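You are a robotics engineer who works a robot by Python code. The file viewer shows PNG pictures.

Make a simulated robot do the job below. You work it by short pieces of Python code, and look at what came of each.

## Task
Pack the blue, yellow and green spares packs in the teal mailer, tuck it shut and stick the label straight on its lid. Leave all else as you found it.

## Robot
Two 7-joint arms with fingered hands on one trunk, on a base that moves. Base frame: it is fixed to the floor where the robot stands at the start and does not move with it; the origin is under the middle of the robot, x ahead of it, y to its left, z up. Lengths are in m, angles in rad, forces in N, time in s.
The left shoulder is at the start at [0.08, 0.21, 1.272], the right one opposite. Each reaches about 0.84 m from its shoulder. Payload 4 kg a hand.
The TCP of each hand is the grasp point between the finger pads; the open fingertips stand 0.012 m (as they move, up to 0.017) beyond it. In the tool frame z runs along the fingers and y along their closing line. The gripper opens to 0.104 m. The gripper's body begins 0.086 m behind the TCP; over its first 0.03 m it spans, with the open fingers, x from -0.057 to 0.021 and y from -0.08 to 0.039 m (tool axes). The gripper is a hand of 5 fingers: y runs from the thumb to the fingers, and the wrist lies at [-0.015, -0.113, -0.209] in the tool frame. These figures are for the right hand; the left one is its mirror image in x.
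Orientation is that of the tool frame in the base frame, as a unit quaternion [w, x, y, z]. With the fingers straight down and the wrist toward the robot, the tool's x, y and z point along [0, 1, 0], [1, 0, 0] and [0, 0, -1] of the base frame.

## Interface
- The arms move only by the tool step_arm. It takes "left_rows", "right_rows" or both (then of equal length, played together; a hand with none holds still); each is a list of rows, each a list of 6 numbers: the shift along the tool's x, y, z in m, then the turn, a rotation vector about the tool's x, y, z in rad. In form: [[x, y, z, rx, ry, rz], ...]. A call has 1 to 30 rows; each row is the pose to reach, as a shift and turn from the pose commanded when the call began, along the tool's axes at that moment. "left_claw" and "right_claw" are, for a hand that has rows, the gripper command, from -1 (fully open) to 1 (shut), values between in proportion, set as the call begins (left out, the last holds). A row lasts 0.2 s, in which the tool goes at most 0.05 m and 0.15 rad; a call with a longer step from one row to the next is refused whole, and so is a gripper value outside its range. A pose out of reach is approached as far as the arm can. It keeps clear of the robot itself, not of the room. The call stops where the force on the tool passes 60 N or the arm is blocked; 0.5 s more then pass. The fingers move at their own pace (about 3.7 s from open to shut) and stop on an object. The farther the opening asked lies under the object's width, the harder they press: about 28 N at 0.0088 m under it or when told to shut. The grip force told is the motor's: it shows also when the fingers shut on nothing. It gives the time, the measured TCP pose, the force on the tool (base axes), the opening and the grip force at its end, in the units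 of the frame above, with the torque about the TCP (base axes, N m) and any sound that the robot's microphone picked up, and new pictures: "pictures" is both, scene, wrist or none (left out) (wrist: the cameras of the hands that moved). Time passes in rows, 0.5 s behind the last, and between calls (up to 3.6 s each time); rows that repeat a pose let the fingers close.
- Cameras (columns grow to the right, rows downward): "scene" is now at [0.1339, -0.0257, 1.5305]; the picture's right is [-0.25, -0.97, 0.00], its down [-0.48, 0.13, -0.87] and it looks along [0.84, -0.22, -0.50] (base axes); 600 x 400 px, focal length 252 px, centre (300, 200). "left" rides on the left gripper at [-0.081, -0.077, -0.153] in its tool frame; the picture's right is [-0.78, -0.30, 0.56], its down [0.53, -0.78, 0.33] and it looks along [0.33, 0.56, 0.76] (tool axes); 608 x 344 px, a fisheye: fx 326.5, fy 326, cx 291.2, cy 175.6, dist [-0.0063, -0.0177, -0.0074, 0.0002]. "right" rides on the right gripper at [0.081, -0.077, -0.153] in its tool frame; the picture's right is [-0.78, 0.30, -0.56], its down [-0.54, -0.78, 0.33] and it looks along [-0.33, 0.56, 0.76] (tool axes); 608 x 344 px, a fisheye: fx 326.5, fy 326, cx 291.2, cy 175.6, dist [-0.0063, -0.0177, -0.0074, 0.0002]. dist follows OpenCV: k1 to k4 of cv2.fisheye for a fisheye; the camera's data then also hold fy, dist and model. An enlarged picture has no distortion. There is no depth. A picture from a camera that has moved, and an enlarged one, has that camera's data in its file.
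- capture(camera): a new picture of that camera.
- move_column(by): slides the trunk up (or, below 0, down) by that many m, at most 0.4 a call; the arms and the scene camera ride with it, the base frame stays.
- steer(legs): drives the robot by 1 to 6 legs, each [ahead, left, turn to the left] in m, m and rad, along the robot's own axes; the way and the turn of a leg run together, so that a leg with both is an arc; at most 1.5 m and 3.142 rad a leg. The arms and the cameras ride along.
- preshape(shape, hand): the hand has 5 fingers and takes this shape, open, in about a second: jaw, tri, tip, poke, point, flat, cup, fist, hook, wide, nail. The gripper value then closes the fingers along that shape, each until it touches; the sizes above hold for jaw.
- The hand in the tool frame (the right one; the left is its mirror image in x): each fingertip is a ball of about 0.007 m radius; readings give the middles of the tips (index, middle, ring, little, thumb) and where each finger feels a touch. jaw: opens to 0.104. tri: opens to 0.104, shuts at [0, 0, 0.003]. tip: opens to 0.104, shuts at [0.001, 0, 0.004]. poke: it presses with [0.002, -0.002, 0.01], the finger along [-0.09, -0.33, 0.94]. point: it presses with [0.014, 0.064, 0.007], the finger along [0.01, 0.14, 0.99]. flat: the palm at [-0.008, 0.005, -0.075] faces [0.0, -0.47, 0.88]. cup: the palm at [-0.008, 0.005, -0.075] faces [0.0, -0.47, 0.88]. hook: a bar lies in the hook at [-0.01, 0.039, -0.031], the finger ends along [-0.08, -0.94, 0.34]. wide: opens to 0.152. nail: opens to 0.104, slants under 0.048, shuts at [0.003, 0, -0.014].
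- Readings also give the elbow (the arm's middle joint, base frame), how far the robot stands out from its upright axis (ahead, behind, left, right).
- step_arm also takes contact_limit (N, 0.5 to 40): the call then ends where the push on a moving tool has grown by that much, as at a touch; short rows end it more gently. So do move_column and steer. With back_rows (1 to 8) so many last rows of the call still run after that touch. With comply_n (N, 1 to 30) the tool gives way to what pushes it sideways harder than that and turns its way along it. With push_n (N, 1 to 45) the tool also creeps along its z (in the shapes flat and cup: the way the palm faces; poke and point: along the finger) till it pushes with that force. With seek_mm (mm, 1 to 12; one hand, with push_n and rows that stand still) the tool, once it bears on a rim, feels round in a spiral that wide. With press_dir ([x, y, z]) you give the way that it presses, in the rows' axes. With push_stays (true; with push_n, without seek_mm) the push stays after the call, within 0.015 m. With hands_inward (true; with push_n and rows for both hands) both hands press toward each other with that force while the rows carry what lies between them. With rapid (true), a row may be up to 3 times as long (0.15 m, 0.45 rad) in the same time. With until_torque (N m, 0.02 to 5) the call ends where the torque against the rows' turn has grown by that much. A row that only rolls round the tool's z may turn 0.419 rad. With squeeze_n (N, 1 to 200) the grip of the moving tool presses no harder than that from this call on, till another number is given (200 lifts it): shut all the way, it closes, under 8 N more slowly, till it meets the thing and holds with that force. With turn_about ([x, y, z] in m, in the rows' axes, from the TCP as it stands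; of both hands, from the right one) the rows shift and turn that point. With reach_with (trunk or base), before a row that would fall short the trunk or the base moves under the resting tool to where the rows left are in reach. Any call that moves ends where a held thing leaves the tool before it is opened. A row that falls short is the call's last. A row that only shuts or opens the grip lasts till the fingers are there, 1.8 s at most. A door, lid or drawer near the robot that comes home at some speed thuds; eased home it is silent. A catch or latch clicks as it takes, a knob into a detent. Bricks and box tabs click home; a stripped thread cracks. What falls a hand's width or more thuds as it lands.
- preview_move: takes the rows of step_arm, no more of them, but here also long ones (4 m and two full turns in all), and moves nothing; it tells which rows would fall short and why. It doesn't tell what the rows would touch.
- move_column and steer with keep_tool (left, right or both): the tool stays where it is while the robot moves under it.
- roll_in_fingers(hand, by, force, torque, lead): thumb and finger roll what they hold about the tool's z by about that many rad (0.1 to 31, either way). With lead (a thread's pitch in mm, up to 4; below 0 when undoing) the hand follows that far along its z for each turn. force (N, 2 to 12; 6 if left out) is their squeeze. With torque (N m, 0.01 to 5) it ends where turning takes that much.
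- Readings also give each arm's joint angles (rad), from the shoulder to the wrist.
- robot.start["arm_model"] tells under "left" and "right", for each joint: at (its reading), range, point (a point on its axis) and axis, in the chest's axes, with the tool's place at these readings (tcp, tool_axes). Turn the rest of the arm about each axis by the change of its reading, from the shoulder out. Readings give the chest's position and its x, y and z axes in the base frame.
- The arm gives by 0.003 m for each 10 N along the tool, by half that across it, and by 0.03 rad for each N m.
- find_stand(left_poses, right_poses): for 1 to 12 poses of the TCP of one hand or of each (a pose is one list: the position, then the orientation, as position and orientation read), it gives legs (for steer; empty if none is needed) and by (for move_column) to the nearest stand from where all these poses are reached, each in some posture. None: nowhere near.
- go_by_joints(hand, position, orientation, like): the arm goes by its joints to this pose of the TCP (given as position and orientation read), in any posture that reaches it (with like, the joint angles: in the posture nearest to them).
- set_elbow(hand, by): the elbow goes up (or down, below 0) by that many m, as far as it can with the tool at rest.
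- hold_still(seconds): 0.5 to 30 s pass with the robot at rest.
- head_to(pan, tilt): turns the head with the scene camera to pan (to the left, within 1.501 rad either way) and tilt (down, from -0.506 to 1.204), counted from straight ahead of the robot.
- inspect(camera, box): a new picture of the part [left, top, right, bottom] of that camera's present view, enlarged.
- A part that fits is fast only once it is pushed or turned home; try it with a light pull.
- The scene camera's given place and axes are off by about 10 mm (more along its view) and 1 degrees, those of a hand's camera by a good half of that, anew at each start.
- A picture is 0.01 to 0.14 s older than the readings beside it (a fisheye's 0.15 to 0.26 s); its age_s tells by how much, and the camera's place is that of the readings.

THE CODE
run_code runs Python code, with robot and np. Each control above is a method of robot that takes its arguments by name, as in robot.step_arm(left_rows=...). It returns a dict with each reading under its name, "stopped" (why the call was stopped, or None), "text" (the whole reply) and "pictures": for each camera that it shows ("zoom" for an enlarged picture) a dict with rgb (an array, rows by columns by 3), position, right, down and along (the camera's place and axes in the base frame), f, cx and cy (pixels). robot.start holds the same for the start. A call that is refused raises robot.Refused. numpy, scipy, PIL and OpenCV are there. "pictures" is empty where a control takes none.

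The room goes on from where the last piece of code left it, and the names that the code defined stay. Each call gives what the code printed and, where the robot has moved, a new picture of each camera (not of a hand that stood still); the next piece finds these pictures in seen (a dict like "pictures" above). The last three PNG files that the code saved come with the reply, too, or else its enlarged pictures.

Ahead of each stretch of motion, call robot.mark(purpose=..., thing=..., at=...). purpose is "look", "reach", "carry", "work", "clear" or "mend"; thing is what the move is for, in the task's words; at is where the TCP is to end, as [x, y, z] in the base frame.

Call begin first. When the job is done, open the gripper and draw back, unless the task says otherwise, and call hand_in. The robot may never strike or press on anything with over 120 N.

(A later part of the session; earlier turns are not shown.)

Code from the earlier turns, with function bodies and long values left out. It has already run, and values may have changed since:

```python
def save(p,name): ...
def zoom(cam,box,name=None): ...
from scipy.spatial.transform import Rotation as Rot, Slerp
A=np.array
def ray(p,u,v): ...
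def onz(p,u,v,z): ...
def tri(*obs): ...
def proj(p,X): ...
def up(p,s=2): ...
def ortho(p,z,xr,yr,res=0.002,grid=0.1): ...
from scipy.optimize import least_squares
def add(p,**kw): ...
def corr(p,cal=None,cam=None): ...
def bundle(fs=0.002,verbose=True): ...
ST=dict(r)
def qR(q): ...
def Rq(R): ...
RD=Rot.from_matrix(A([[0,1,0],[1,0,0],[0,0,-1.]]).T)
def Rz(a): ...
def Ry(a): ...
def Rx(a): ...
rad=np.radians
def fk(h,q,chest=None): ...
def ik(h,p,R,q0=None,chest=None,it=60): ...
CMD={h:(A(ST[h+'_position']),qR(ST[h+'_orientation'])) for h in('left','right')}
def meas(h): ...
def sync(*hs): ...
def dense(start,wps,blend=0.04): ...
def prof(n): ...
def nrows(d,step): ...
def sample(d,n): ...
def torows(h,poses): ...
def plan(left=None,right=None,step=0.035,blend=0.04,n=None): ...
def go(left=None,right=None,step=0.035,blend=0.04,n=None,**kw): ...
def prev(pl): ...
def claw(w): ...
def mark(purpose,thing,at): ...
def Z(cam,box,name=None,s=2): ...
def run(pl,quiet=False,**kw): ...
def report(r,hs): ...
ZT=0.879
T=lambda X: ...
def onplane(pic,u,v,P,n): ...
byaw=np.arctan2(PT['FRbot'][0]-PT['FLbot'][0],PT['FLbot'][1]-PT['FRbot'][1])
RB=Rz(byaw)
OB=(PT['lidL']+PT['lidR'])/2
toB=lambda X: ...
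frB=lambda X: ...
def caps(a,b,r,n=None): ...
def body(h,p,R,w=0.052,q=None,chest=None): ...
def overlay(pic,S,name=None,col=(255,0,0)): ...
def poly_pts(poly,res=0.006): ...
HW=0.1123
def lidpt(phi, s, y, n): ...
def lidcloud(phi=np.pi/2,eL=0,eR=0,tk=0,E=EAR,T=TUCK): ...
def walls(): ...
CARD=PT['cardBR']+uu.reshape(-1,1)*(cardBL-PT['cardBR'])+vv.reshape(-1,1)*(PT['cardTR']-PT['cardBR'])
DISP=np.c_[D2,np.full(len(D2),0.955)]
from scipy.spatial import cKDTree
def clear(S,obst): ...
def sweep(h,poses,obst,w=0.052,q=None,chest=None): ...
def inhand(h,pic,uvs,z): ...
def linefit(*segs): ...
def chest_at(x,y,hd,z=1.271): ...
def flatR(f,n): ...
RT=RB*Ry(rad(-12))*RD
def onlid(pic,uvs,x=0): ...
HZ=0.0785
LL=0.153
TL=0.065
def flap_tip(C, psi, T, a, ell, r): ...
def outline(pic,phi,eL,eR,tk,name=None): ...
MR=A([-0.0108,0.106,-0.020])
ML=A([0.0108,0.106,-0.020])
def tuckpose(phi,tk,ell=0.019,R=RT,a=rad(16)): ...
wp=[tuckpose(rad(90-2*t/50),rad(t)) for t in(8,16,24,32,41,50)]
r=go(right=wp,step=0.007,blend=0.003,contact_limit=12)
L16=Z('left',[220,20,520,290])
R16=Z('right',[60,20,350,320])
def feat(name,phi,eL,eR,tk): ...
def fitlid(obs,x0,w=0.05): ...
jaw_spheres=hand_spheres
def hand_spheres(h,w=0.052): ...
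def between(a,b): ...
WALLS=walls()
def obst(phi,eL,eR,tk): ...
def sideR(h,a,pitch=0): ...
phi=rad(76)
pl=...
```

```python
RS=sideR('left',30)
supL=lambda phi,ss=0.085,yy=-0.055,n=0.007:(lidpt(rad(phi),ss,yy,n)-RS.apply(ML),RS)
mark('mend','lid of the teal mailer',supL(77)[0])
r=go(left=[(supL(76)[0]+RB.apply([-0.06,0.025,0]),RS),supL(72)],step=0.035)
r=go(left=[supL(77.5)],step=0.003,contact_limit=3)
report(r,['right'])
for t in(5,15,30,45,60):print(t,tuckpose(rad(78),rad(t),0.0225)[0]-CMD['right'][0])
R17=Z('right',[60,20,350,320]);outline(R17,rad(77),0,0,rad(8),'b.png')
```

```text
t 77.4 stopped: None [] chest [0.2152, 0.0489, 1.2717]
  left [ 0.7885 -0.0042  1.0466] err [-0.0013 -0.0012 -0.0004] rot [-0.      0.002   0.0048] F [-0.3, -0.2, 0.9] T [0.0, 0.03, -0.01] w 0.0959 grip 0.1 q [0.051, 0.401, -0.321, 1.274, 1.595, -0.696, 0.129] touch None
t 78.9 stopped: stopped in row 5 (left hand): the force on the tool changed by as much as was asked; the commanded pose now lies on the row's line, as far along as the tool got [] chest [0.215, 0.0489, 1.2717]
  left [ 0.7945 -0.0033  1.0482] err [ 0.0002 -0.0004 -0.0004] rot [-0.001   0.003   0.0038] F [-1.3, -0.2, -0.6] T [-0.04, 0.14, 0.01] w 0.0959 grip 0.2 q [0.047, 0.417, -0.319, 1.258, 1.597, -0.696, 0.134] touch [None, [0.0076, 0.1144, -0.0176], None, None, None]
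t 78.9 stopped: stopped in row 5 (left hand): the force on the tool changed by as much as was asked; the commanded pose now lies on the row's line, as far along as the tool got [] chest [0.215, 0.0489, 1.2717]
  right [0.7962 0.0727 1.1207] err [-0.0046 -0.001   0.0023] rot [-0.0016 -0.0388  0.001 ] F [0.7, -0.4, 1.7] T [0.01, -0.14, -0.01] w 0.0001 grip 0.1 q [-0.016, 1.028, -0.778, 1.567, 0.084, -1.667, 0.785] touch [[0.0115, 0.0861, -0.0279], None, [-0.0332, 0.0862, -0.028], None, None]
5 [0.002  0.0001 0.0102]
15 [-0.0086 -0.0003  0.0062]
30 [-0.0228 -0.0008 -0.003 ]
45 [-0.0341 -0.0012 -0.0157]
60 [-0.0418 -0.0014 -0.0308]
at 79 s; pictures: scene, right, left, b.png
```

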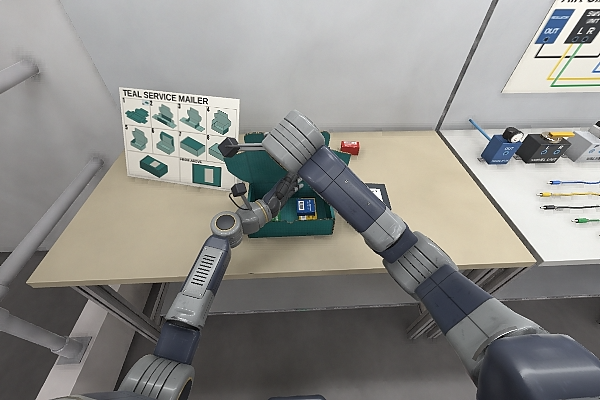

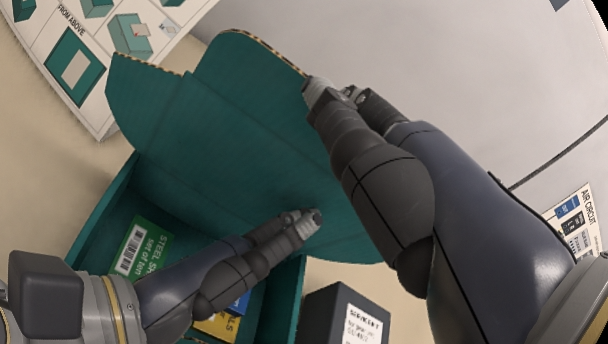

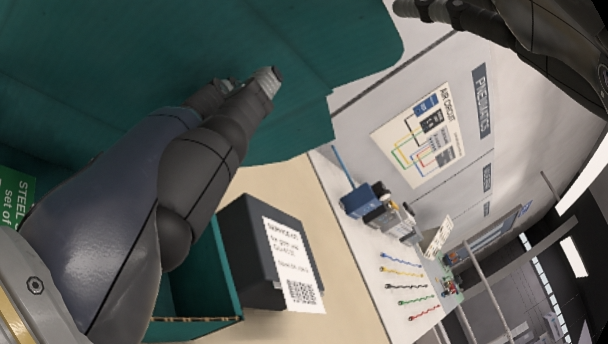

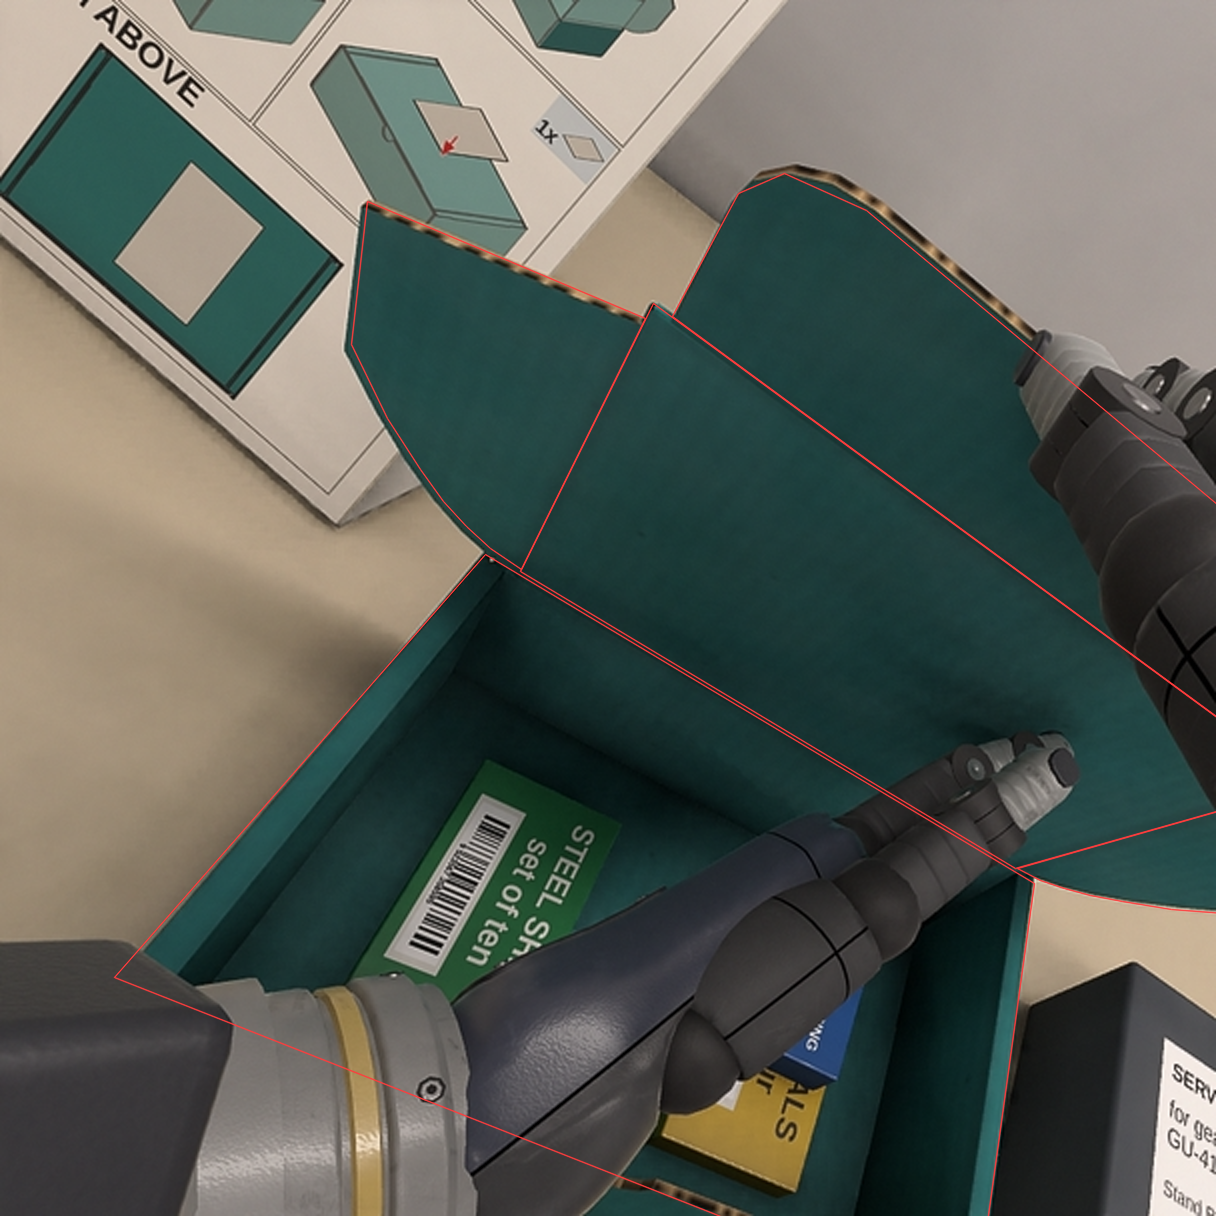

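```python
p,R=CMD['right'];ref=tuckpose(rad(77),rad(6),0.02,a=rad(14))[0]
wp=[(p+tuckpose(rad(77),rad(t),0.02,a=rad(14))[0]-ref,R) for t in(14,22,30,38,46)]
mark('work','tuck flap of the teal mailer',wp[-1][0])
r=go(right=wp,step=0.006,blend=0.003,contact_limit=7)
report(r,['left'])
R18=Z('right',[60,20,350,320]);outline(R18,rad(77),0,0,rad(46),'b.png')
L18=Z('left',[200,0,470,270]);outline(L18,rad(77),0,0,rad(46),'a.png')
```

```text
t 81.7 stopped: None [] chest [0.2141, 0.0483, 1.2712]
  right [0.7629 0.0718 1.0941] err [-0.0027 -0.0007  0.0028] rot [-0.0041 -0.056   0.0007] F [-0.2, -0.6, 4.7] T [-0.05, -0.4, 0.01] w 0.0959 grip 0.0 q [0.007, 0.909, -0.836, 1.698, 0.003, -1.691, 0.826] touch [[0.0117, 0.0825, -0.0321], None, [-0.0325, 0.0863, -0.0299], None, None]
t 81.7 stopped: None [] chest [0.2141, 0.0483, 1.2712]
  left [ 0.7949 -0.0037  1.049 ] err [ 0.0006 -0.0008  0.0004] rot [-0.001   0.003   0.0038] F [-1.2, -1.2, -2.0] T [-0.01, 0.17, 0.01] w 0.0 grip 0.0 q [0.045, 0.419, -0.319, 1.257, 1.599, -0.693, 0.134] touch [[-0.0141, 0.104, -0.0234], None, None, None, None]
at 82 s; pictures: scene, right, left, b.png, a.png
```

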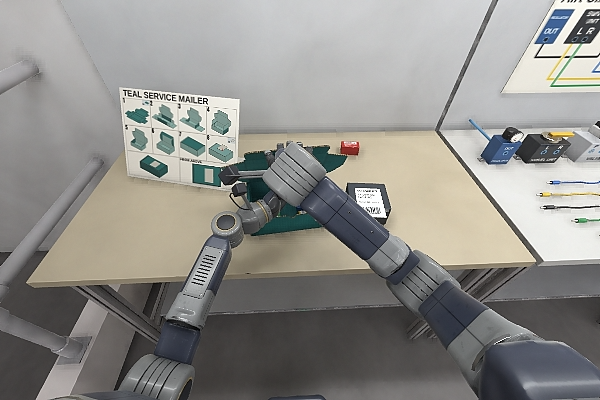

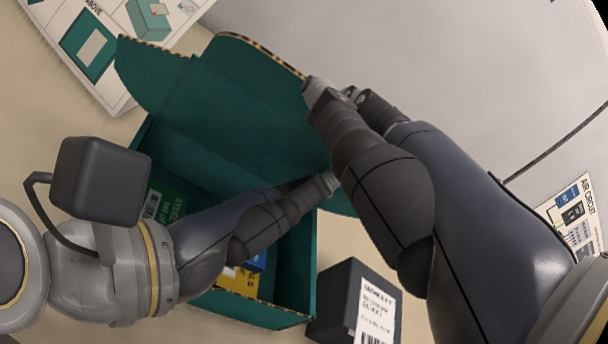

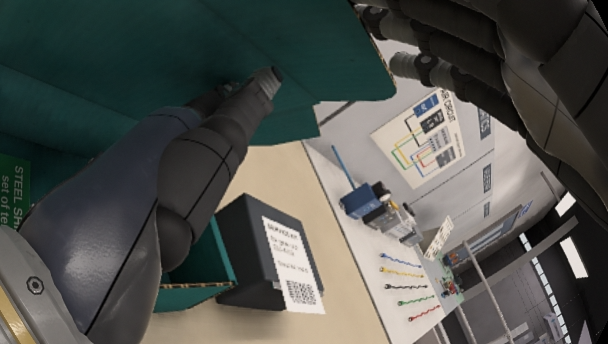

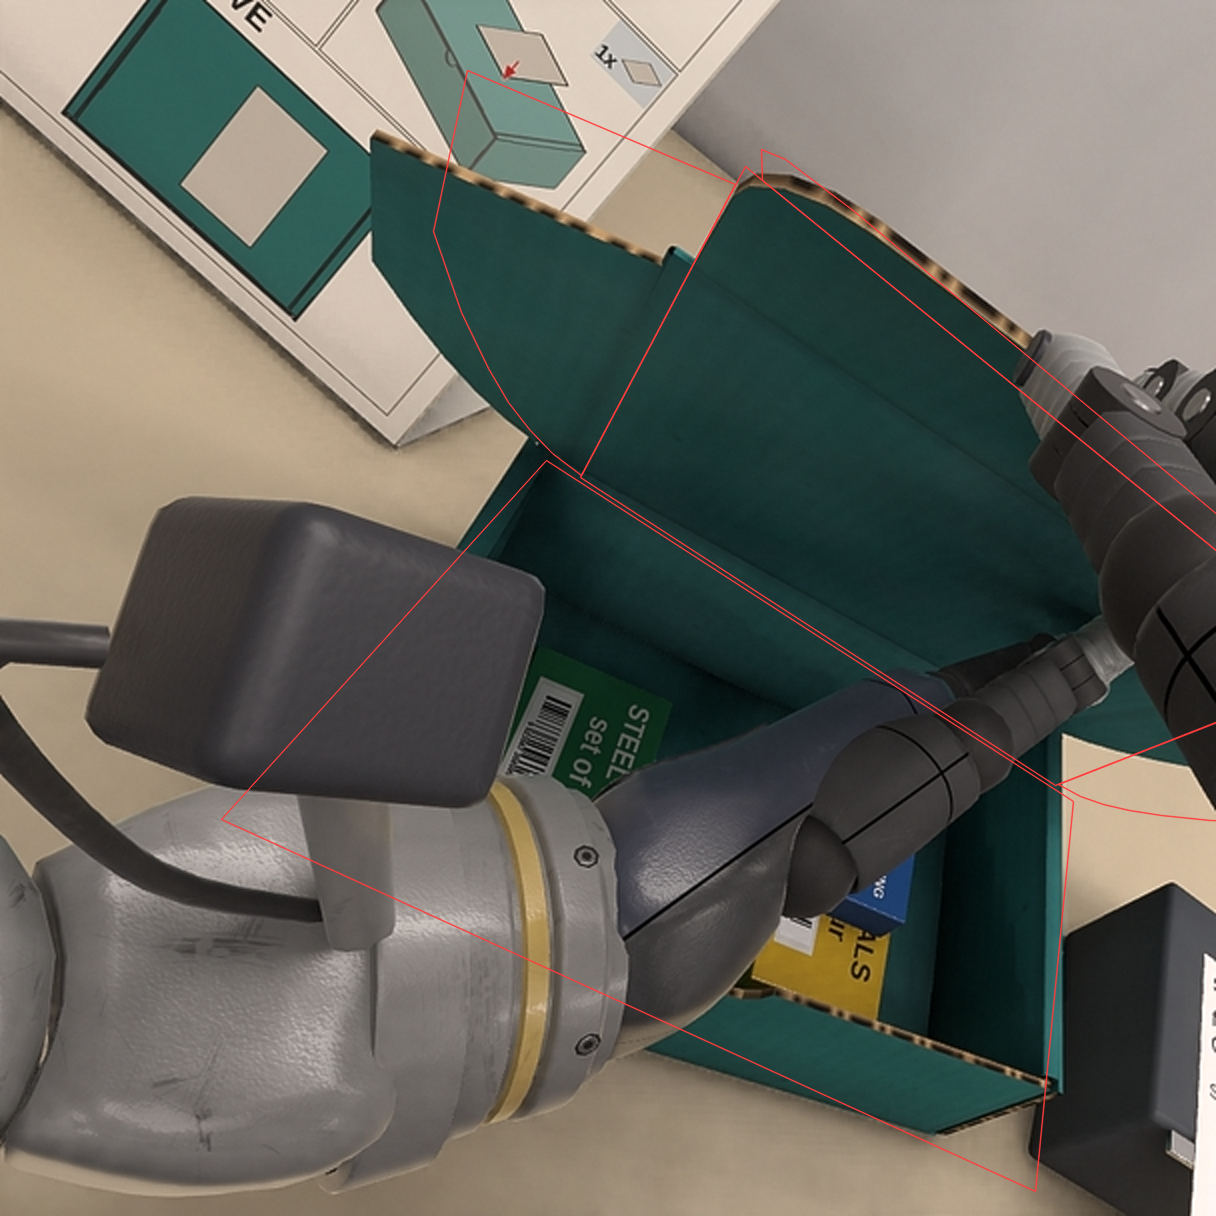

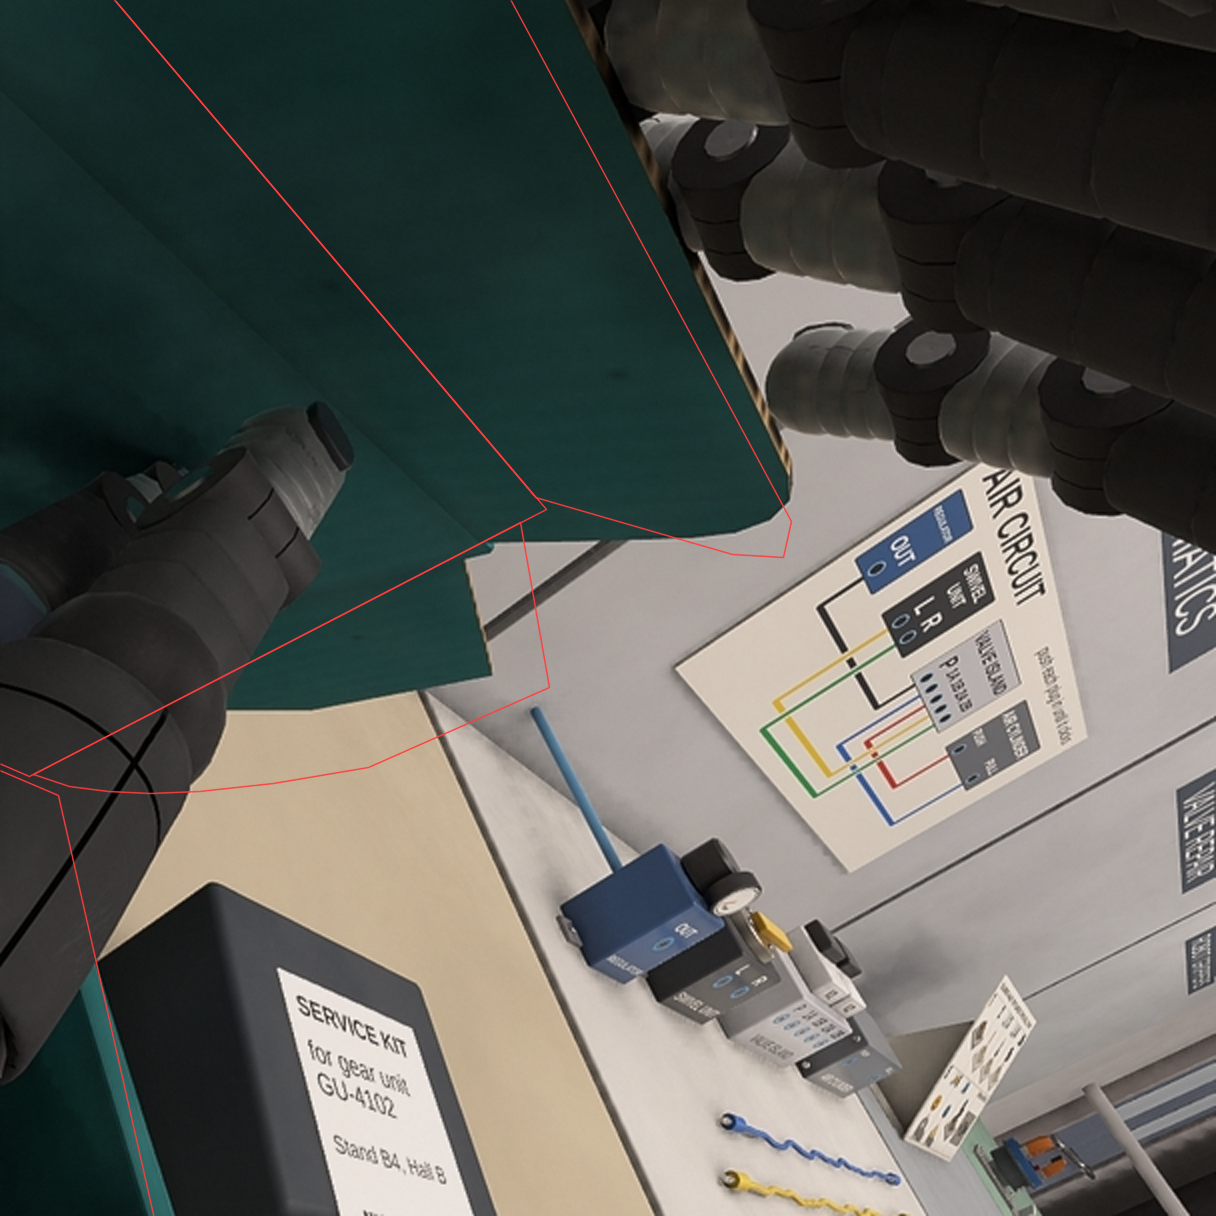

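```python
S18=Z('scene',[205,125,385,250],'a.png')
L18b=Z('left',[100,130,340,344],'b.png')
FB=dict(FLbot=[-0.157,0.1226,0.002],FRbot=[-0.157,-0.1226,0.002],FLtop=[-0.1565,0.1205,0.0765],FRtop=[-0.1565,-0.1205,0.0765],notchL=[-0.1567,0.0112,0.0757],notchR=[-0.1567,-0.0112,0.0757],BLtop=[0.0005,0.1245,0.0765],BRtop=[0.0005,-0.1245,0.0765],FLo=[-0.156,0.1245,0.0755],FRo=[-0.156,-0.1245,0.0755])
OB0,byaw0=OB.copy(),byaw
def setbox(x,y,yaw):
    global OB,RB,byaw
    OB=A([x,y,ZT]);byaw=yaw;RB=Rz(yaw)
def fitall(obs,a0,w=0.3,wb=20):
    x0=np.r_[rad(A(a0,float)),OB[:2],byaw]
    def res(x):
        setbox(*x[4:]);o=list((x-x0)*np.r_[np.ones(4)*w,wb,wb,wb*0.1])
        for pic,nm,u,v in obs:
            c=corr(pic);sc=np.linalg.norm(c['position']-frB([-0.07,0,0.12]))/c['f']/0.0005
            if nm in('edge','crease','front','rimL','rimR'):
                T_=TL if nm=='edge' else 0
                P=lidpt(x[0],LL+T_*np.cos(x[3]),A([-0.05,0.05]),T_*np.sin(x[3]))
                if nm=='front':P=frB([[-0.1555,-0.05,0.0765],[-0.1555,0.05,0.0765]])
                if nm=='rimL':P=frB([[-0.1,0.1245,0.0765],[0,0.1245,0.0765]])
                if nm=='rimR':P=frB([[-0.1,-0.1245,0.0765],[0,-0.1245,0.0765]])
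                a,b=proj(c,P);t=(b-a)/np.linalg.norm(b-a);o.append(sc*(t[0]*(v-a[1])-t[1]*(u-a[0])))
            else:o+=list(sc*(proj(c,frB(FB[nm]) if nm in FB else feat(nm,*x[:4]))[0]-[u,v]))
        return o
    s=least_squares(res,x0,x_scale=[1,1,1,1,.1,.1,1]);setbox(*s.x[4:]);print('phi,eL,eR,tk',np.degrees(s.x[:4]),'box',OB,np.degrees(byaw),'res',s.fun[7:].round(1));return s.x[:4]
x=fitall([(R18,'lidL',672,249),(R18,'earLtip',371,139),(R18,'earL2',372,259),(R18,'edge',930,272),(R18,'FRtop',1048,1086),(R18,'FRbot',938,1134),(R18,'rimR',1062,800),(R18,'rimL',480,515),(R18,'front',800,1002),(L18,'lidR',492,550),(L18,'earRtip',490,676),(L18,'earR2',312,709),(L18,'edge',690,255)],[60,0,0,15])
outline(R18,*x,'c.png')
```

```text
phi,eL,eR,tk [63.2259  0.7046  1.5231 12.2171] box [0.9446 0.0835 0.879 ] 8.821072963296052 res [ 0.2  0.5 -0.8 -0.8 -0.2  0.1  0.1  4.5  0.8 -2.9  1.5 -0.   0.9 -3.4  1.5 -0.6  1.1 -0.1  0.2  0.1 -0.3]
at 82 s; pictures: a.png, b.png, c.png
```

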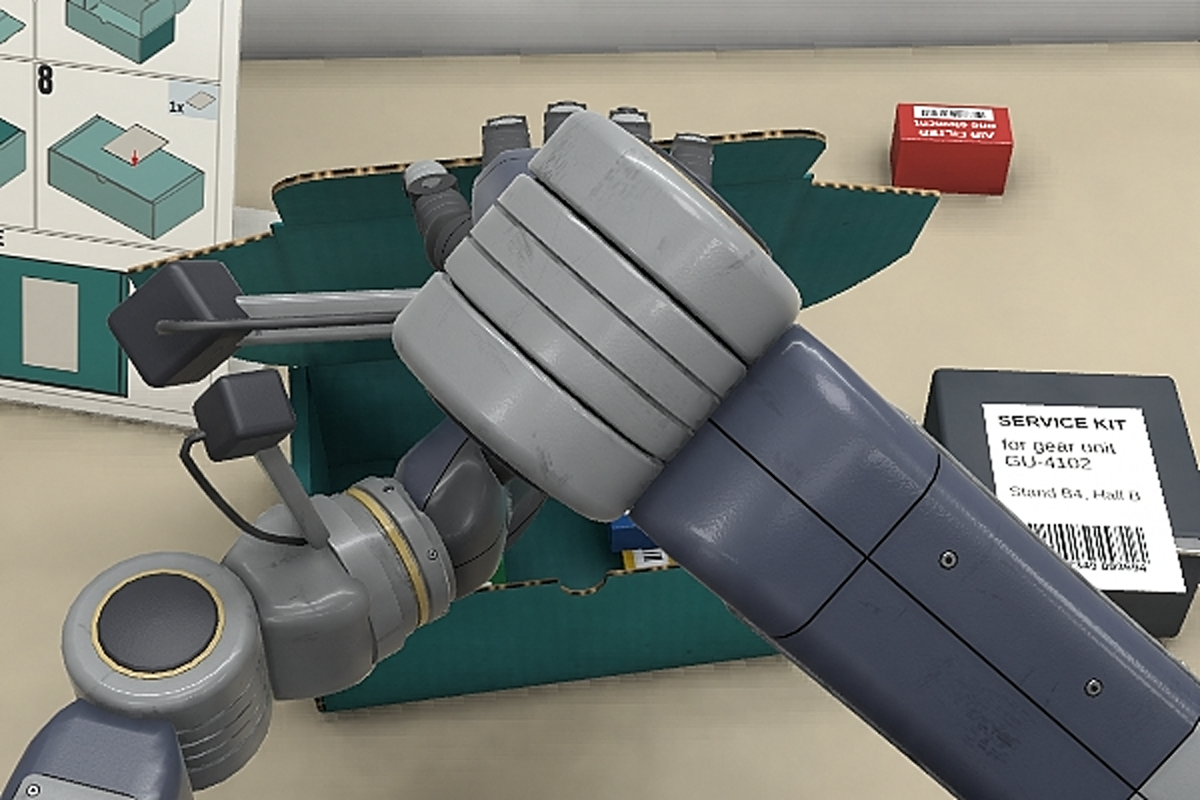

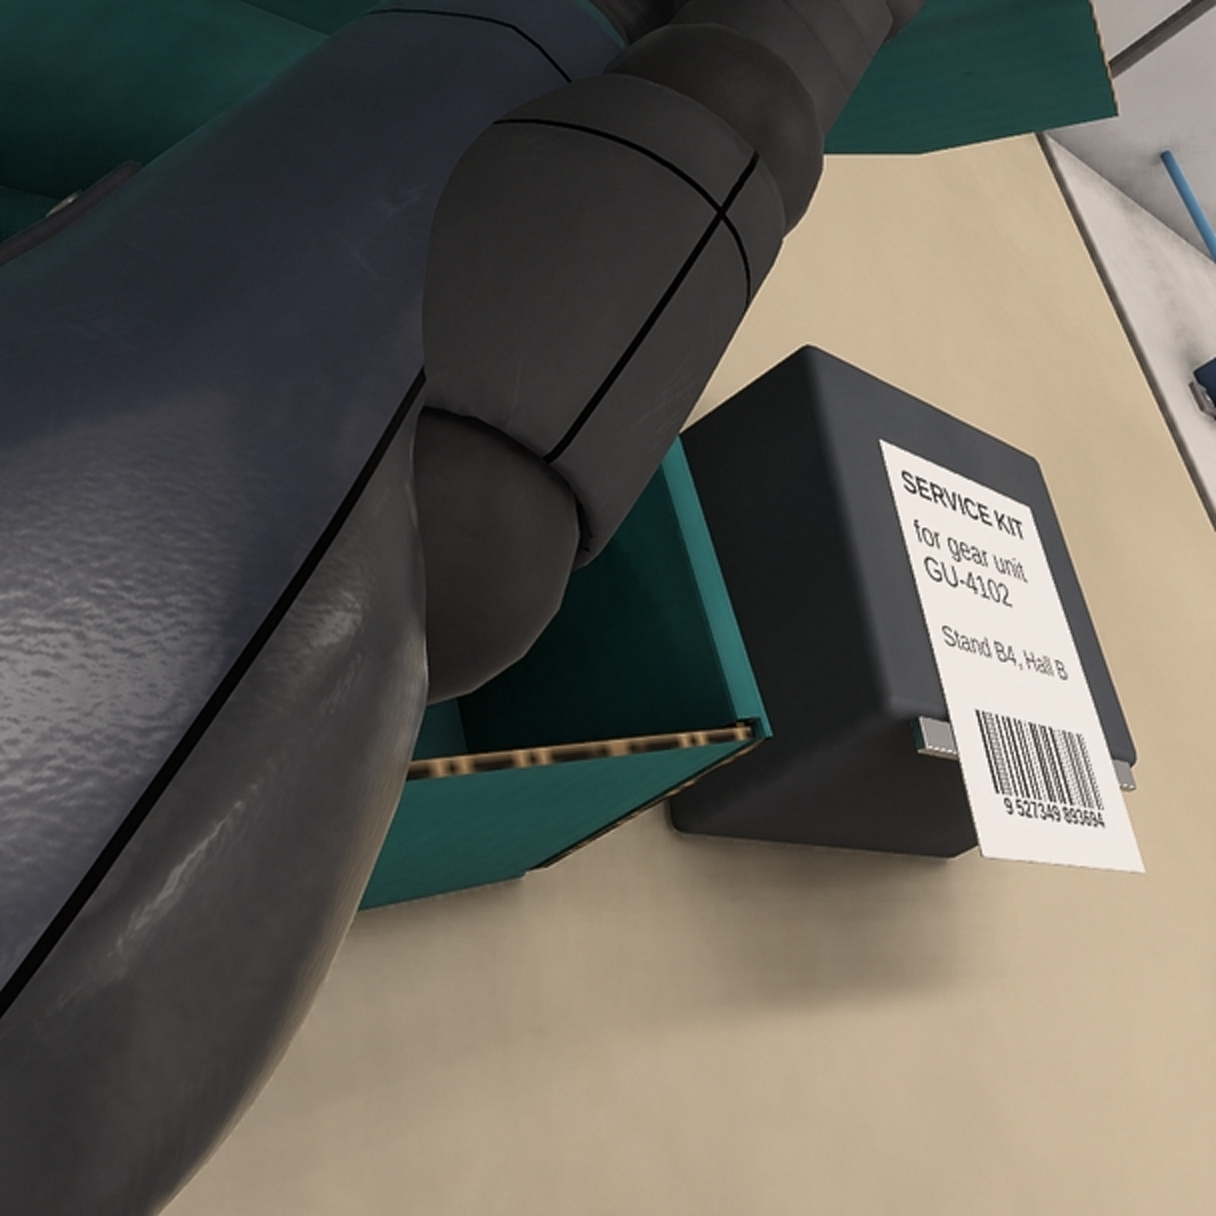

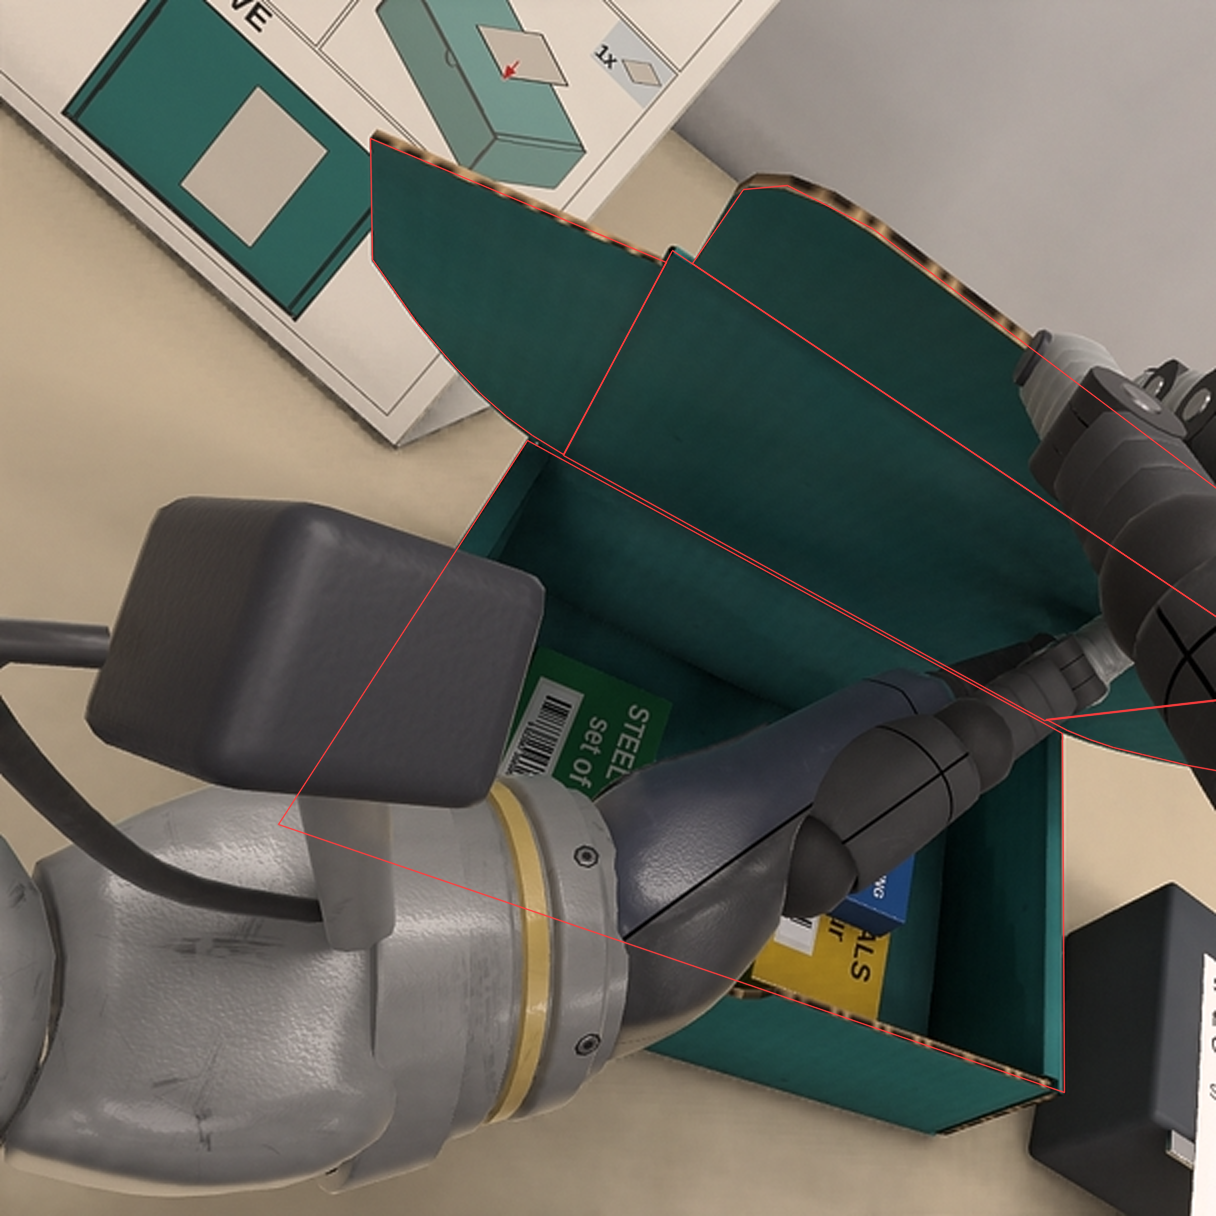

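```python
WALLS=walls()
p,R=meas('right');print('right contacts',toB(p+R.apply([[0.0117,0.0825,-0.0321],[-0.0325,0.0863,-0.0299]])),toB(p+R.apply(MR)))
p,R=meas('left');print('left contact',toB(p+R.apply([-0.0141,0.104,-0.0234])))
TIPSL=A([[-0.0119,0.0958,-0.0251],[0.0105,0.1055,-0.0203],[0.0321,0.0951,-0.0201],[0.0548,0.0746,-0.0369],[-0.0406,0.0568,-0.0467]])
phi=rad(63)
nrm=RB.apply([-np.sin(phi),0,-np.cos(phi)]);RT2=RB*Ry(rad(-12))*RD
def leftR(a,pitch,roll):
    f=A([np.cos(rad(pitch))*np.cos(rad(a)),-np.cos(rad(pitch))*np.sin(rad(a)),np.sin(rad(pitch))]);n=Rot.from_rotvec(f*rad(-roll)).apply([-np.sin(rad(a)),-np.cos(rad(a)),0])
    return RB*flatR(f,n)
O70=obst(63,0,0,70);TR={k:cKDTree(v) for k,v in O70.items()}
rp=tuckpose(phi,rad(70),0.02,RT2);SR=body('right',*rp,'flat',ik('right',*rp)[0])
for a_ in(20,37):
  for pitch in(0,12,20):
    for roll in(-45,30,50,70):
        R=leftR(a_,pitch,roll);t=R.apply(TIPSL);i=int(np.argmin(t@nrm));p=lidpt(phi,0.137,-0.005,0.009)-t[i]
        q,e=ik('left',p,R);S=body('left',p,R,'flat',q)
        print(a_,pitch,roll,'tip',i,'rot',round(np.degrees((R*CMD['left'][1].inv()).magnitude())),round(e,4),q,{k:round(float((TR[k].query(S[:,:3])[0]-S[:,3]).min()),4) for k in('tuck','walls','earL')},between(S,SR),round(float((S[:,2]-S[:,3]).min()-ZT),3))
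```

```text
right contacts [[-0.1092  0.0198  0.2676]
 [-0.1102 -0.0246  0.2668]] [-0.0862 -0.0057  0.2623]
left contact [-0.0549 -0.0555  0.1838]
20 0 -45 tip 1 rot 48 0.0001 [ 0.0486  0.3211 -0.4305  1.6849  0.3213 -0.7162  0.6635] {'tuck': -0.0074, 'walls': 0.0851, 'earL': 0.0795} -0.016 0.039
20 0 30 tip 0 rot 34 0.0 [-0.1794  0.2359 -0.1715  1.4221  2.0947 -0.284   0.037 ] {'tuck': 0.0007, 'walls': 0.0525, 'earL': 0.0879} -0.0035 0.035
20 0 50 tip 0 rot 53 0.0 [-0.4184  0.2373  0.0503  1.3807  2.6732 -0.315  -0.2623] {'tuck': -0.0058, 'walls': 0.0617, 'earL': 0.0804} 0.002 0.036
20 0 70 tip 0 rot 72 0.0 [-0.8825  0.2854  0.5718  1.3545  2.8519 -0.385  -0.2324] {'tuck': -0.0088, 'walls': 0.0758, 'earL': 0.0761} 0.0081 0.036
20 12 -45 tip 1 rot 51 0.0 [ 0.0035  0.2275 -0.3663  1.5706  0.5492 -0.3513  0.3114] {'tuck': -0.0035, 'walls': 0.0651, 'earL': 0.0802} -0.0057 0.034
20 12 30 tip 1 rot 35 0.0 [-0.2528  0.2284 -0.0417  1.2997  2.5347 -0.5567 -0.4929] {'tuck': -0.0044, 'walls': 0.0506, 'earL': 0.0817} 0.0006 0.035
20 12 50 tip 1 rot 52 0.0 [-0.351   0.2439  0.0296  1.2299  2.8227 -0.6597 -0.4537] {'tuck': -0.0069, 'walls': 0.0544, 'earL': 0.0671} 0.0116 0.036
20 12 70 tip 1 rot 71 0.0 [-0.7617  0.2891  0.5235  1.1779  2.8499 -0.7616 -0.2425] {'tuck': -0.0012, 'walls': 0.0615, 'earL': 0.0586} 0.017 0.031
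20 20 -45 tip 1 rot 54 0.0002 [ 0.0647  0.2217 -0.447   1.4493  1.3465 -0.1538 -0.5156] {'tuck': -0.0027, 'walls': 0.0519, 'earL': 0.0805} 0.0003 0.033
20 20 30 tip 1 rot 37 0.0 [-0.2924  0.2869  0.0133  1.1085  2.6741 -0.797  -0.7   ] {'tuck': -0.0047, 'walls': 0.0341, 'earL': 0.0816} 0.0106 0.014
20 20 50 tip 1 rot 53 0.0001 [-0.3761  0.3182  0.0796  1.0204  2.8523 -0.9276 -0.5436] {'tuck': -0.0068, 'walls': 0.0377, 'earL': 0.0676} 0.0172 0.002
20 20 70 tip 1 rot 71 0.0 [-0.6525  0.3671  0.4516  0.9554  2.8516 -1.0381 -0.2882] {'tuck': 0.0075, 'walls': 0.0445, 'earL': 0.0602} 0.0208 -0.004
37 0 -45 tip 1 rot 45 0.0 [ 0.2659  0.4177 -0.4506  1.5683  0.9695 -0.9055  0.0791] {'tuck': -0.0078, 'walls': 0.0877, 'earL': 0.0637} -0.018 0.046
37 0 30 tip 0 rot 30 0.0 [ 0.0662  0.3228 -0.2288  1.3209  1.8844 -0.7532  0.3498] {'tuck': -0.0041, 'walls': 0.0522, 'earL': 0.0711} 0.0106 0.04
37 0 50 tip 0 rot 50 0.0 [-0.0175  0.2888 -0.1836  1.3231  2.1168 -0.6689  0.447 ] {'tuck': -0.0092, 'walls': 0.061, 'earL': 0.0631} 0.0152 0.038
37 0 70 tip 0 rot 70 0.0 [-0.1154  0.2599 -0.1333  1.3457  2.368  -0.5617  0.5239] {'tuck': -0.0117, 'walls': 0.0755, 'earL': 0.0583} 0.0139 0.036
37 12 -45 tip 1 rot 46 0.0001 [ 0.2033  0.326  -0.3593  1.4559  1.2994 -0.7232 -0.3847] {'tuck': -0.0038, 'walls': 0.0669, 'earL': 0.0692} -0.006 0.039
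37 12 30 tip 0 rot 32 0.0 [-0.0357  0.3666 -0.1305  1.076   2.2548 -0.9297 -0.1226] {'tuck': -0.0087, 'walls': 0.0301, 'earL': 0.0705} 0.0152 0.026
37 12 50 tip 0 rot 51 0.0 [-0.1175  0.3483 -0.0869  1.0623  2.4653 -0.9268  0.0207] {'tuck': -0.0017, 'walls': 0.0375, 'earL': 0.0636} 0.0227 0.018
37 12 70 tip 0 rot 71 0.0 [-0.2055  0.3245 -0.0437  1.082   2.6763 -0.8878  0.169 ] {'tuck': 0.007, 'walls': 0.0458, 'earL': 0.0605} 0.0206 0.019
37 20 -45 tip 1 rot 49 0.0 [ 0.1208  0.3081 -0.2658  1.3345  1.6234 -0.685  -0.7832] {'tuck': -0.0027, 'walls': 0.0462, 'earL': 0.0714} 0.0003 0.039
37 20 30 tip 0 rot 36 0.0 [-0.0956  0.4434 -0.0781  0.8568  2.4162 -1.1136 -0.3568] {'tuck': -0.0007, 'walls': 0.0101, 'earL': 0.0715} 0.0184 -0.006
37 20 50 tip 0 rot 54 0.0001 [-0.1663  0.4361 -0.0463  0.831   2.5964 -1.1503 -0.166 ] {'tuck': 0.0057, 'walls': 0.0161, 'earL': 0.0654} 0.0253 -0.013
37 20 70 tip 0 rot 72 0.0 [-0.2445  0.4151 -0.0083  0.8498  2.7741 -1.1405  0.0379] {'tuck': 0.012, 'walls': 0.0249, 'earL': 0.0631} 0.0239 -0.012
at 82 s; pictures: none, as the robot has not moved
```

```python
RU=leftR(37,10,65);t=RU.apply(TIPSL);i=int(np.argmin(t@nrm))
supU=lambda ph,n=0.009:(lidpt(rad(ph),0.136,0.0,n)-t[i],RU)
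p,R=CMD['left'];Rm=Slerp([0,1],Rot.concatenate([R,RU]))
tip0=p+R.apply(TIPSL[0]);tip1=supU(61,0.014)[0]+RU.apply(TIPSL[0])
wp=[((1-u)*tip0+u*tip1+nrm*0.016*np.sin(np.pi*u)**0.7-Rm(u).apply(TIPSL[0]),Rm(u)) for u in(0.1,0.3,0.5,0.7,0.9,0.9999)]
pl=plan(left=wp,step=0.04,blend=0.01);sweep('left',pl['left'],obst(62,0,0,10),'flat');prev(pl)
SRn=body('right',*meas('right'),'flat',ST['right_joint angles']);print([between(body('left',*pp,'flat'),SRn) for pp in pl['left']])
mark('mend','lid of the teal mailer',supU(63)[0])
r=run(pl)
report(r,['right'])
R19=Z('right',[60,20,350,320]);outline(R19,*x,'b.png')
```

```text
left ik err 0.0 q [-0.148   0.2841 -0.0876  1.1424  2.5946 -0.8555  0.1711] {'lid': (0.002, 0), 'earL': (0.0611, 12), 'earR': (0.0487, 0), 'tuck': (0.016, 0), 'walls': (0.0267, 4), 'card': (0.2232, 12), 'disp': (0.1301, 5), 'table': (0.02, 10), 'wall': (0.4379, 0)}
every row is in reach
left fingertips at the last pose, as now bent (base frame): [[0.868, 0.069, 1.071], [0.869, 0.045, 1.066], [0.853, 0.033, 1.052], [0.824, 0.026, 1.038], [0.84, 0.116, 1.073]]
[0.0396, 0.0426, 0.0446, 0.0469, 0.0496, 0.053, 0.0545, 0.0564, 0.0583, 0.0602, 0.0613, 0.0596, 0.0591]
t 84.7 stopped: None [] chest [0.2144, 0.0484, 1.2712]
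  left [0.7771 0.0753 1.1123] err [ 0.     -0.      0.0002] rot [ 0.0008 -0.0022  0.0069] F [-0.3, -0.7, -0.4] T [0.02, -0.01, -0.01] w 0.0 grip 0.1 q [-0.173, 0.278, -0.059, 1.155, 2.585, -0.852, 0.169] touch None
t 84.7 stopped: None [] chest [0.2144, 0.0484, 1.2712]
  right [0.7626 0.0712 1.0924] err [-0.003  -0.0013  0.0011] rot [-0.0058 -0.0431  0.0006] F [-0.3, 0.1, 2.7] T [-0.03, -0.17, 0.0] w 0.0 grip 0.0 q [0.005, 0.911, -0.834, 1.695, 0.01, -1.696, 0.824] touch [None, None, [-0.0333, 0.0831, -0.0318], None, None]
at 85 s; pictures: scene, right, left, b.png
```

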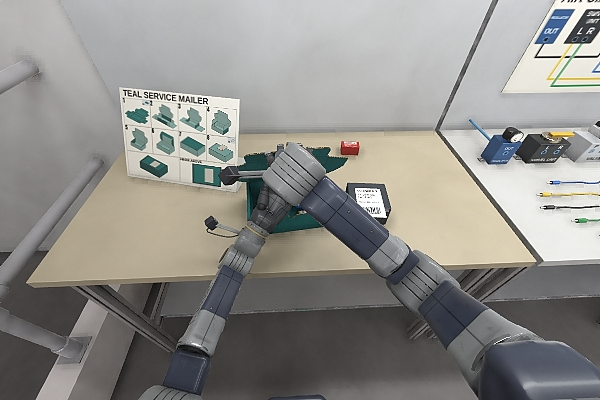

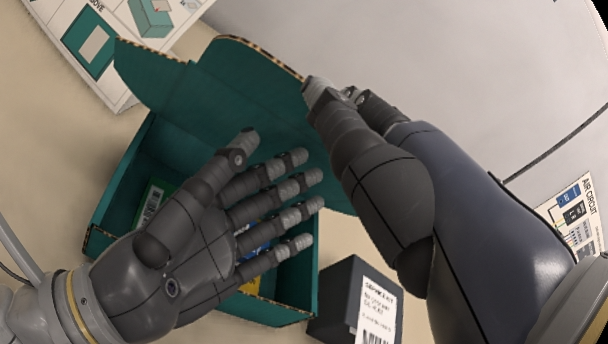

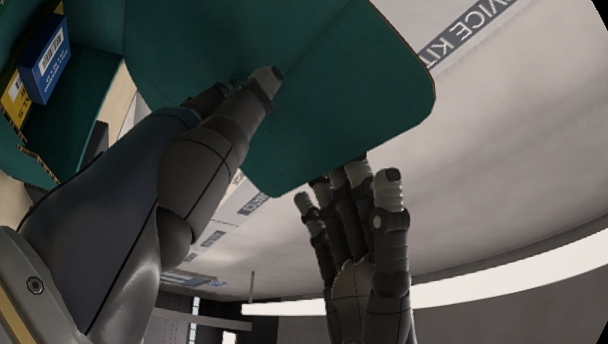

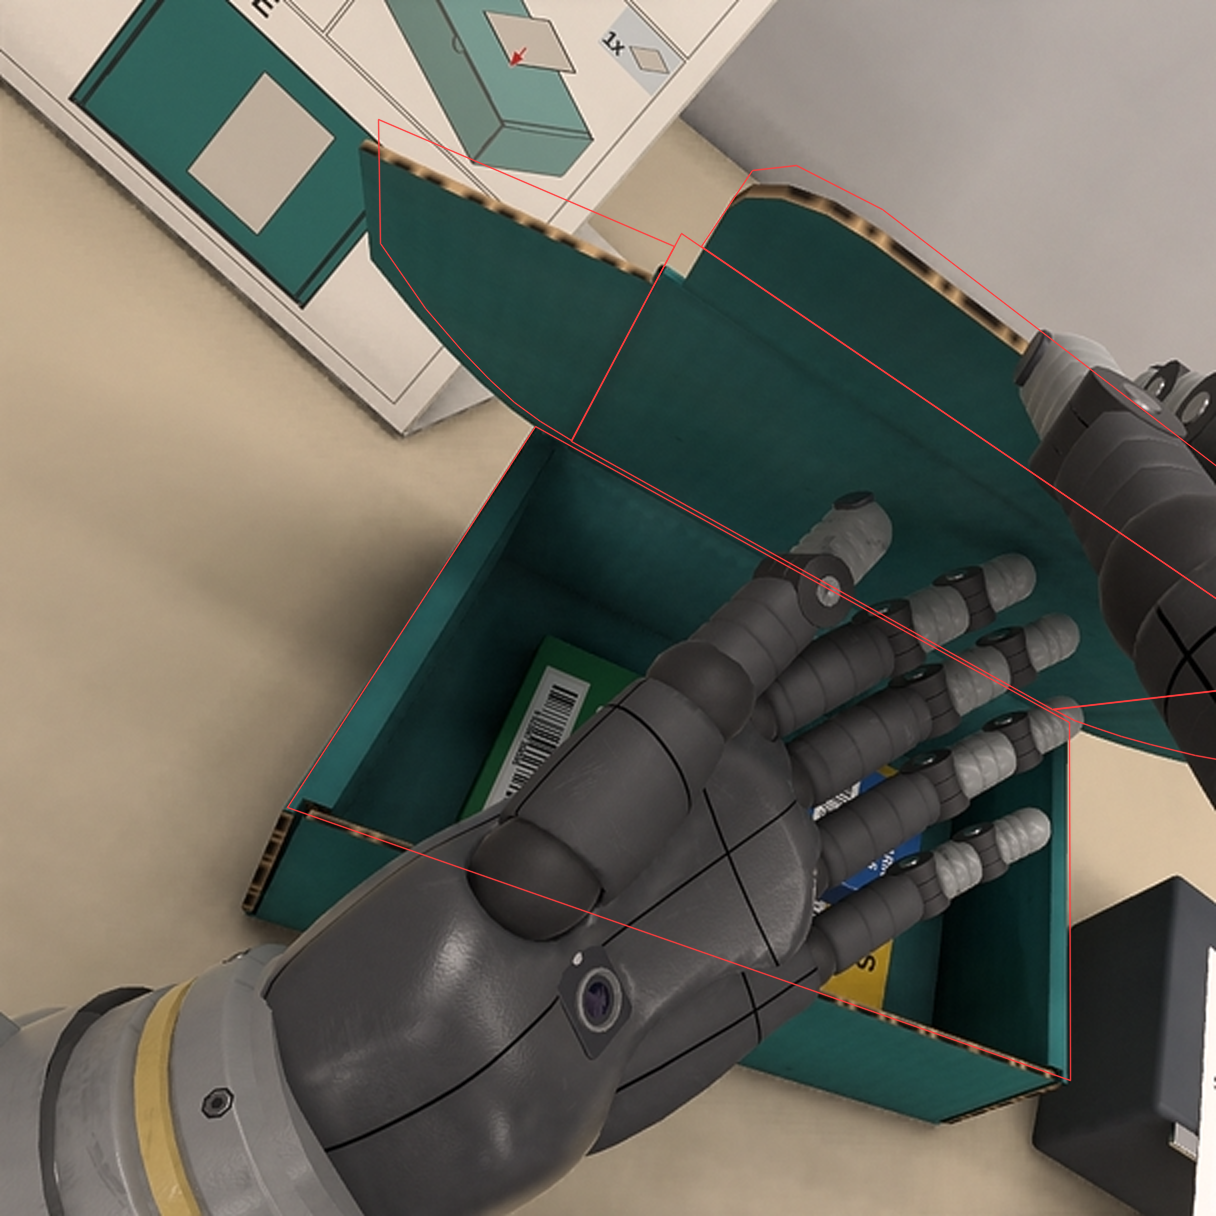

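```python
x=fitall([(R19,'lidL',662,267),(R19,'earLtip',361,149),(R19,'earL2',371,256),(R19,'edge',930,283),(R19,'FRtop',1056,1080),(R19,'FRbot',940,1123),(R19,'FLtop',305,810),(R19,'FLbot',252,913),(R19,'rimR',1069,800),(R19,'rimL',480,510)],[60,0,0,8])
CP=A([-0.0108,0.084,-0.028])
pm,Rm_=meas('right');pc,Rc=CMD['right']
edge=lambda ph,tk,y=-0.005:lidpt(rad(ph),LL+TL*np.cos(rad(tk)),y,TL*np.sin(rad(tk)))
off=pc+Rc.apply(CP)-edge(*np.degrees(x[[0,3]]));print('cmd offset',off,'meas offset',pm+Rm_.apply(CP)-edge(*np.degrees(x[[0,3]])))
def tp(tk,ph=62):
    u=np.clip((tk-10)/65,0,1);R=Rz(rad(6)*min(1,2*u))*Rc*Rx(0);R=Rot.from_rotvec(RB.apply([0,-rad(12)*u,0]))*R
    o=off*[1,1,1]
    return edge(ph,tk)+o-R.apply(CP),R
uL=(lidpt(rad(63),0.137,-0.005,0.009)-t[i],RU);SL=body('left',*uL,'flat',ST['left_joint angles'])
print([(tk,between(SL,body('right',*tp(tk),'flat',ik('right',*tp(tk))[0]))) for tk in(30,45,60,70,78)])
mark('work','tuck flap of the teal mailer',tp(45)[0])
r=go(left=[uL],right=[tp(13)],step=0.005,contact_limit=9)
if not r['stopped']:r=go(right=[tp(tk) for tk in(21,29,37,45)],step=0.006,blend=0.003,contact_limit=8)
report(r,['left'])
R20=Z('right',[60,0,350,300]);outline(R20,rad(62),0,0,rad(45),'b.png')
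```

```text
phi,eL,eR,tk [59.4838  1.3758 -0.      5.5733] box [0.9446 0.0829 0.879 ] 8.505639845746959 res [-0.1 -0.2 -1.3 -0.7  1.2  0.6  0.   2.8 -1.9 -0.8  1.5  1.1 -0.5 -2.4  0.2 -0.4 -1.1]
cmd offset [ 0.0117  0.0035 -0.0057] meas offset [ 0.0067  0.0025 -0.0013]
[(30, 0.0339), (45, 0.022), (60, 0.0099), (70, 0.0002), (78, -0.0085)]
t 86.0 stopped: None [] chest [0.2144, 0.0485, 1.2712]
  left [0.7863 0.0706 1.1158] err [ 0.0006 -0.0008 -0.0021] rot [0.0062 0.0083 0.0088] F [-2.8, 0.9, -1.3] T [0.0, 0.3, 0.06] w 0.096 grip 0.1 q [-0.18, 0.3, -0.061, 1.145, 2.583, -0.826, 0.176] touch [[-0.0148, 0.1035, -0.025], None, None, None, None]
  right [0.7653 0.0704 1.0918] err [-0.0022 -0.0016  0.0015] rot [-0.0019 -0.0478 -0.0001] F [1.4, 0.3, 2.0] T [-0.07, -0.13, 0.03] w 0.0 grip 0.0 q [0.016, 0.901, -0.836, 1.698, 0.005, -1.672, 0.817] touch [[0.0114, 0.0793, -0.0324], None, [-0.0332, 0.0841, -0.0323], None, None]
t 88.7 stopped: None [] chest [0.214, 0.0482, 1.2711]
  right [0.7514 0.0612 1.0562] err [-0.0015 -0.0014  0.0035] rot [-0.0044 -0.0504  0.0004] F [0.7, 0.0, 4.7] T [-0.04, -0.26, 0.01] w 0.0 grip 0.1 q [0.173, 0.7, -0.972, 1.827, -0.106, -1.464, 0.77] touch [[0.0115, 0.0821, -0.0306], None, [-0.0331, 0.089, -0.0247], None, None]
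t 88.7 stopped: None [] chest [0.214, 0.0482, 1.2711]
  left [0.7862 0.0701 1.116 ] err [ 0.0005 -0.0013 -0.0019] rot [0.005  0.0139 0.0046] F [-2.7, 0.2, -3.8] T [0.01, 0.44, -0.02] w 0.0 grip 0.2 q [-0.178, 0.3, -0.063, 1.148, 2.58, -0.82, 0.183] touch [[-0.016, 0.1031, -0.0219], None, None, None, None]
at 89 s; pictures: scene, right, left, b.png
```

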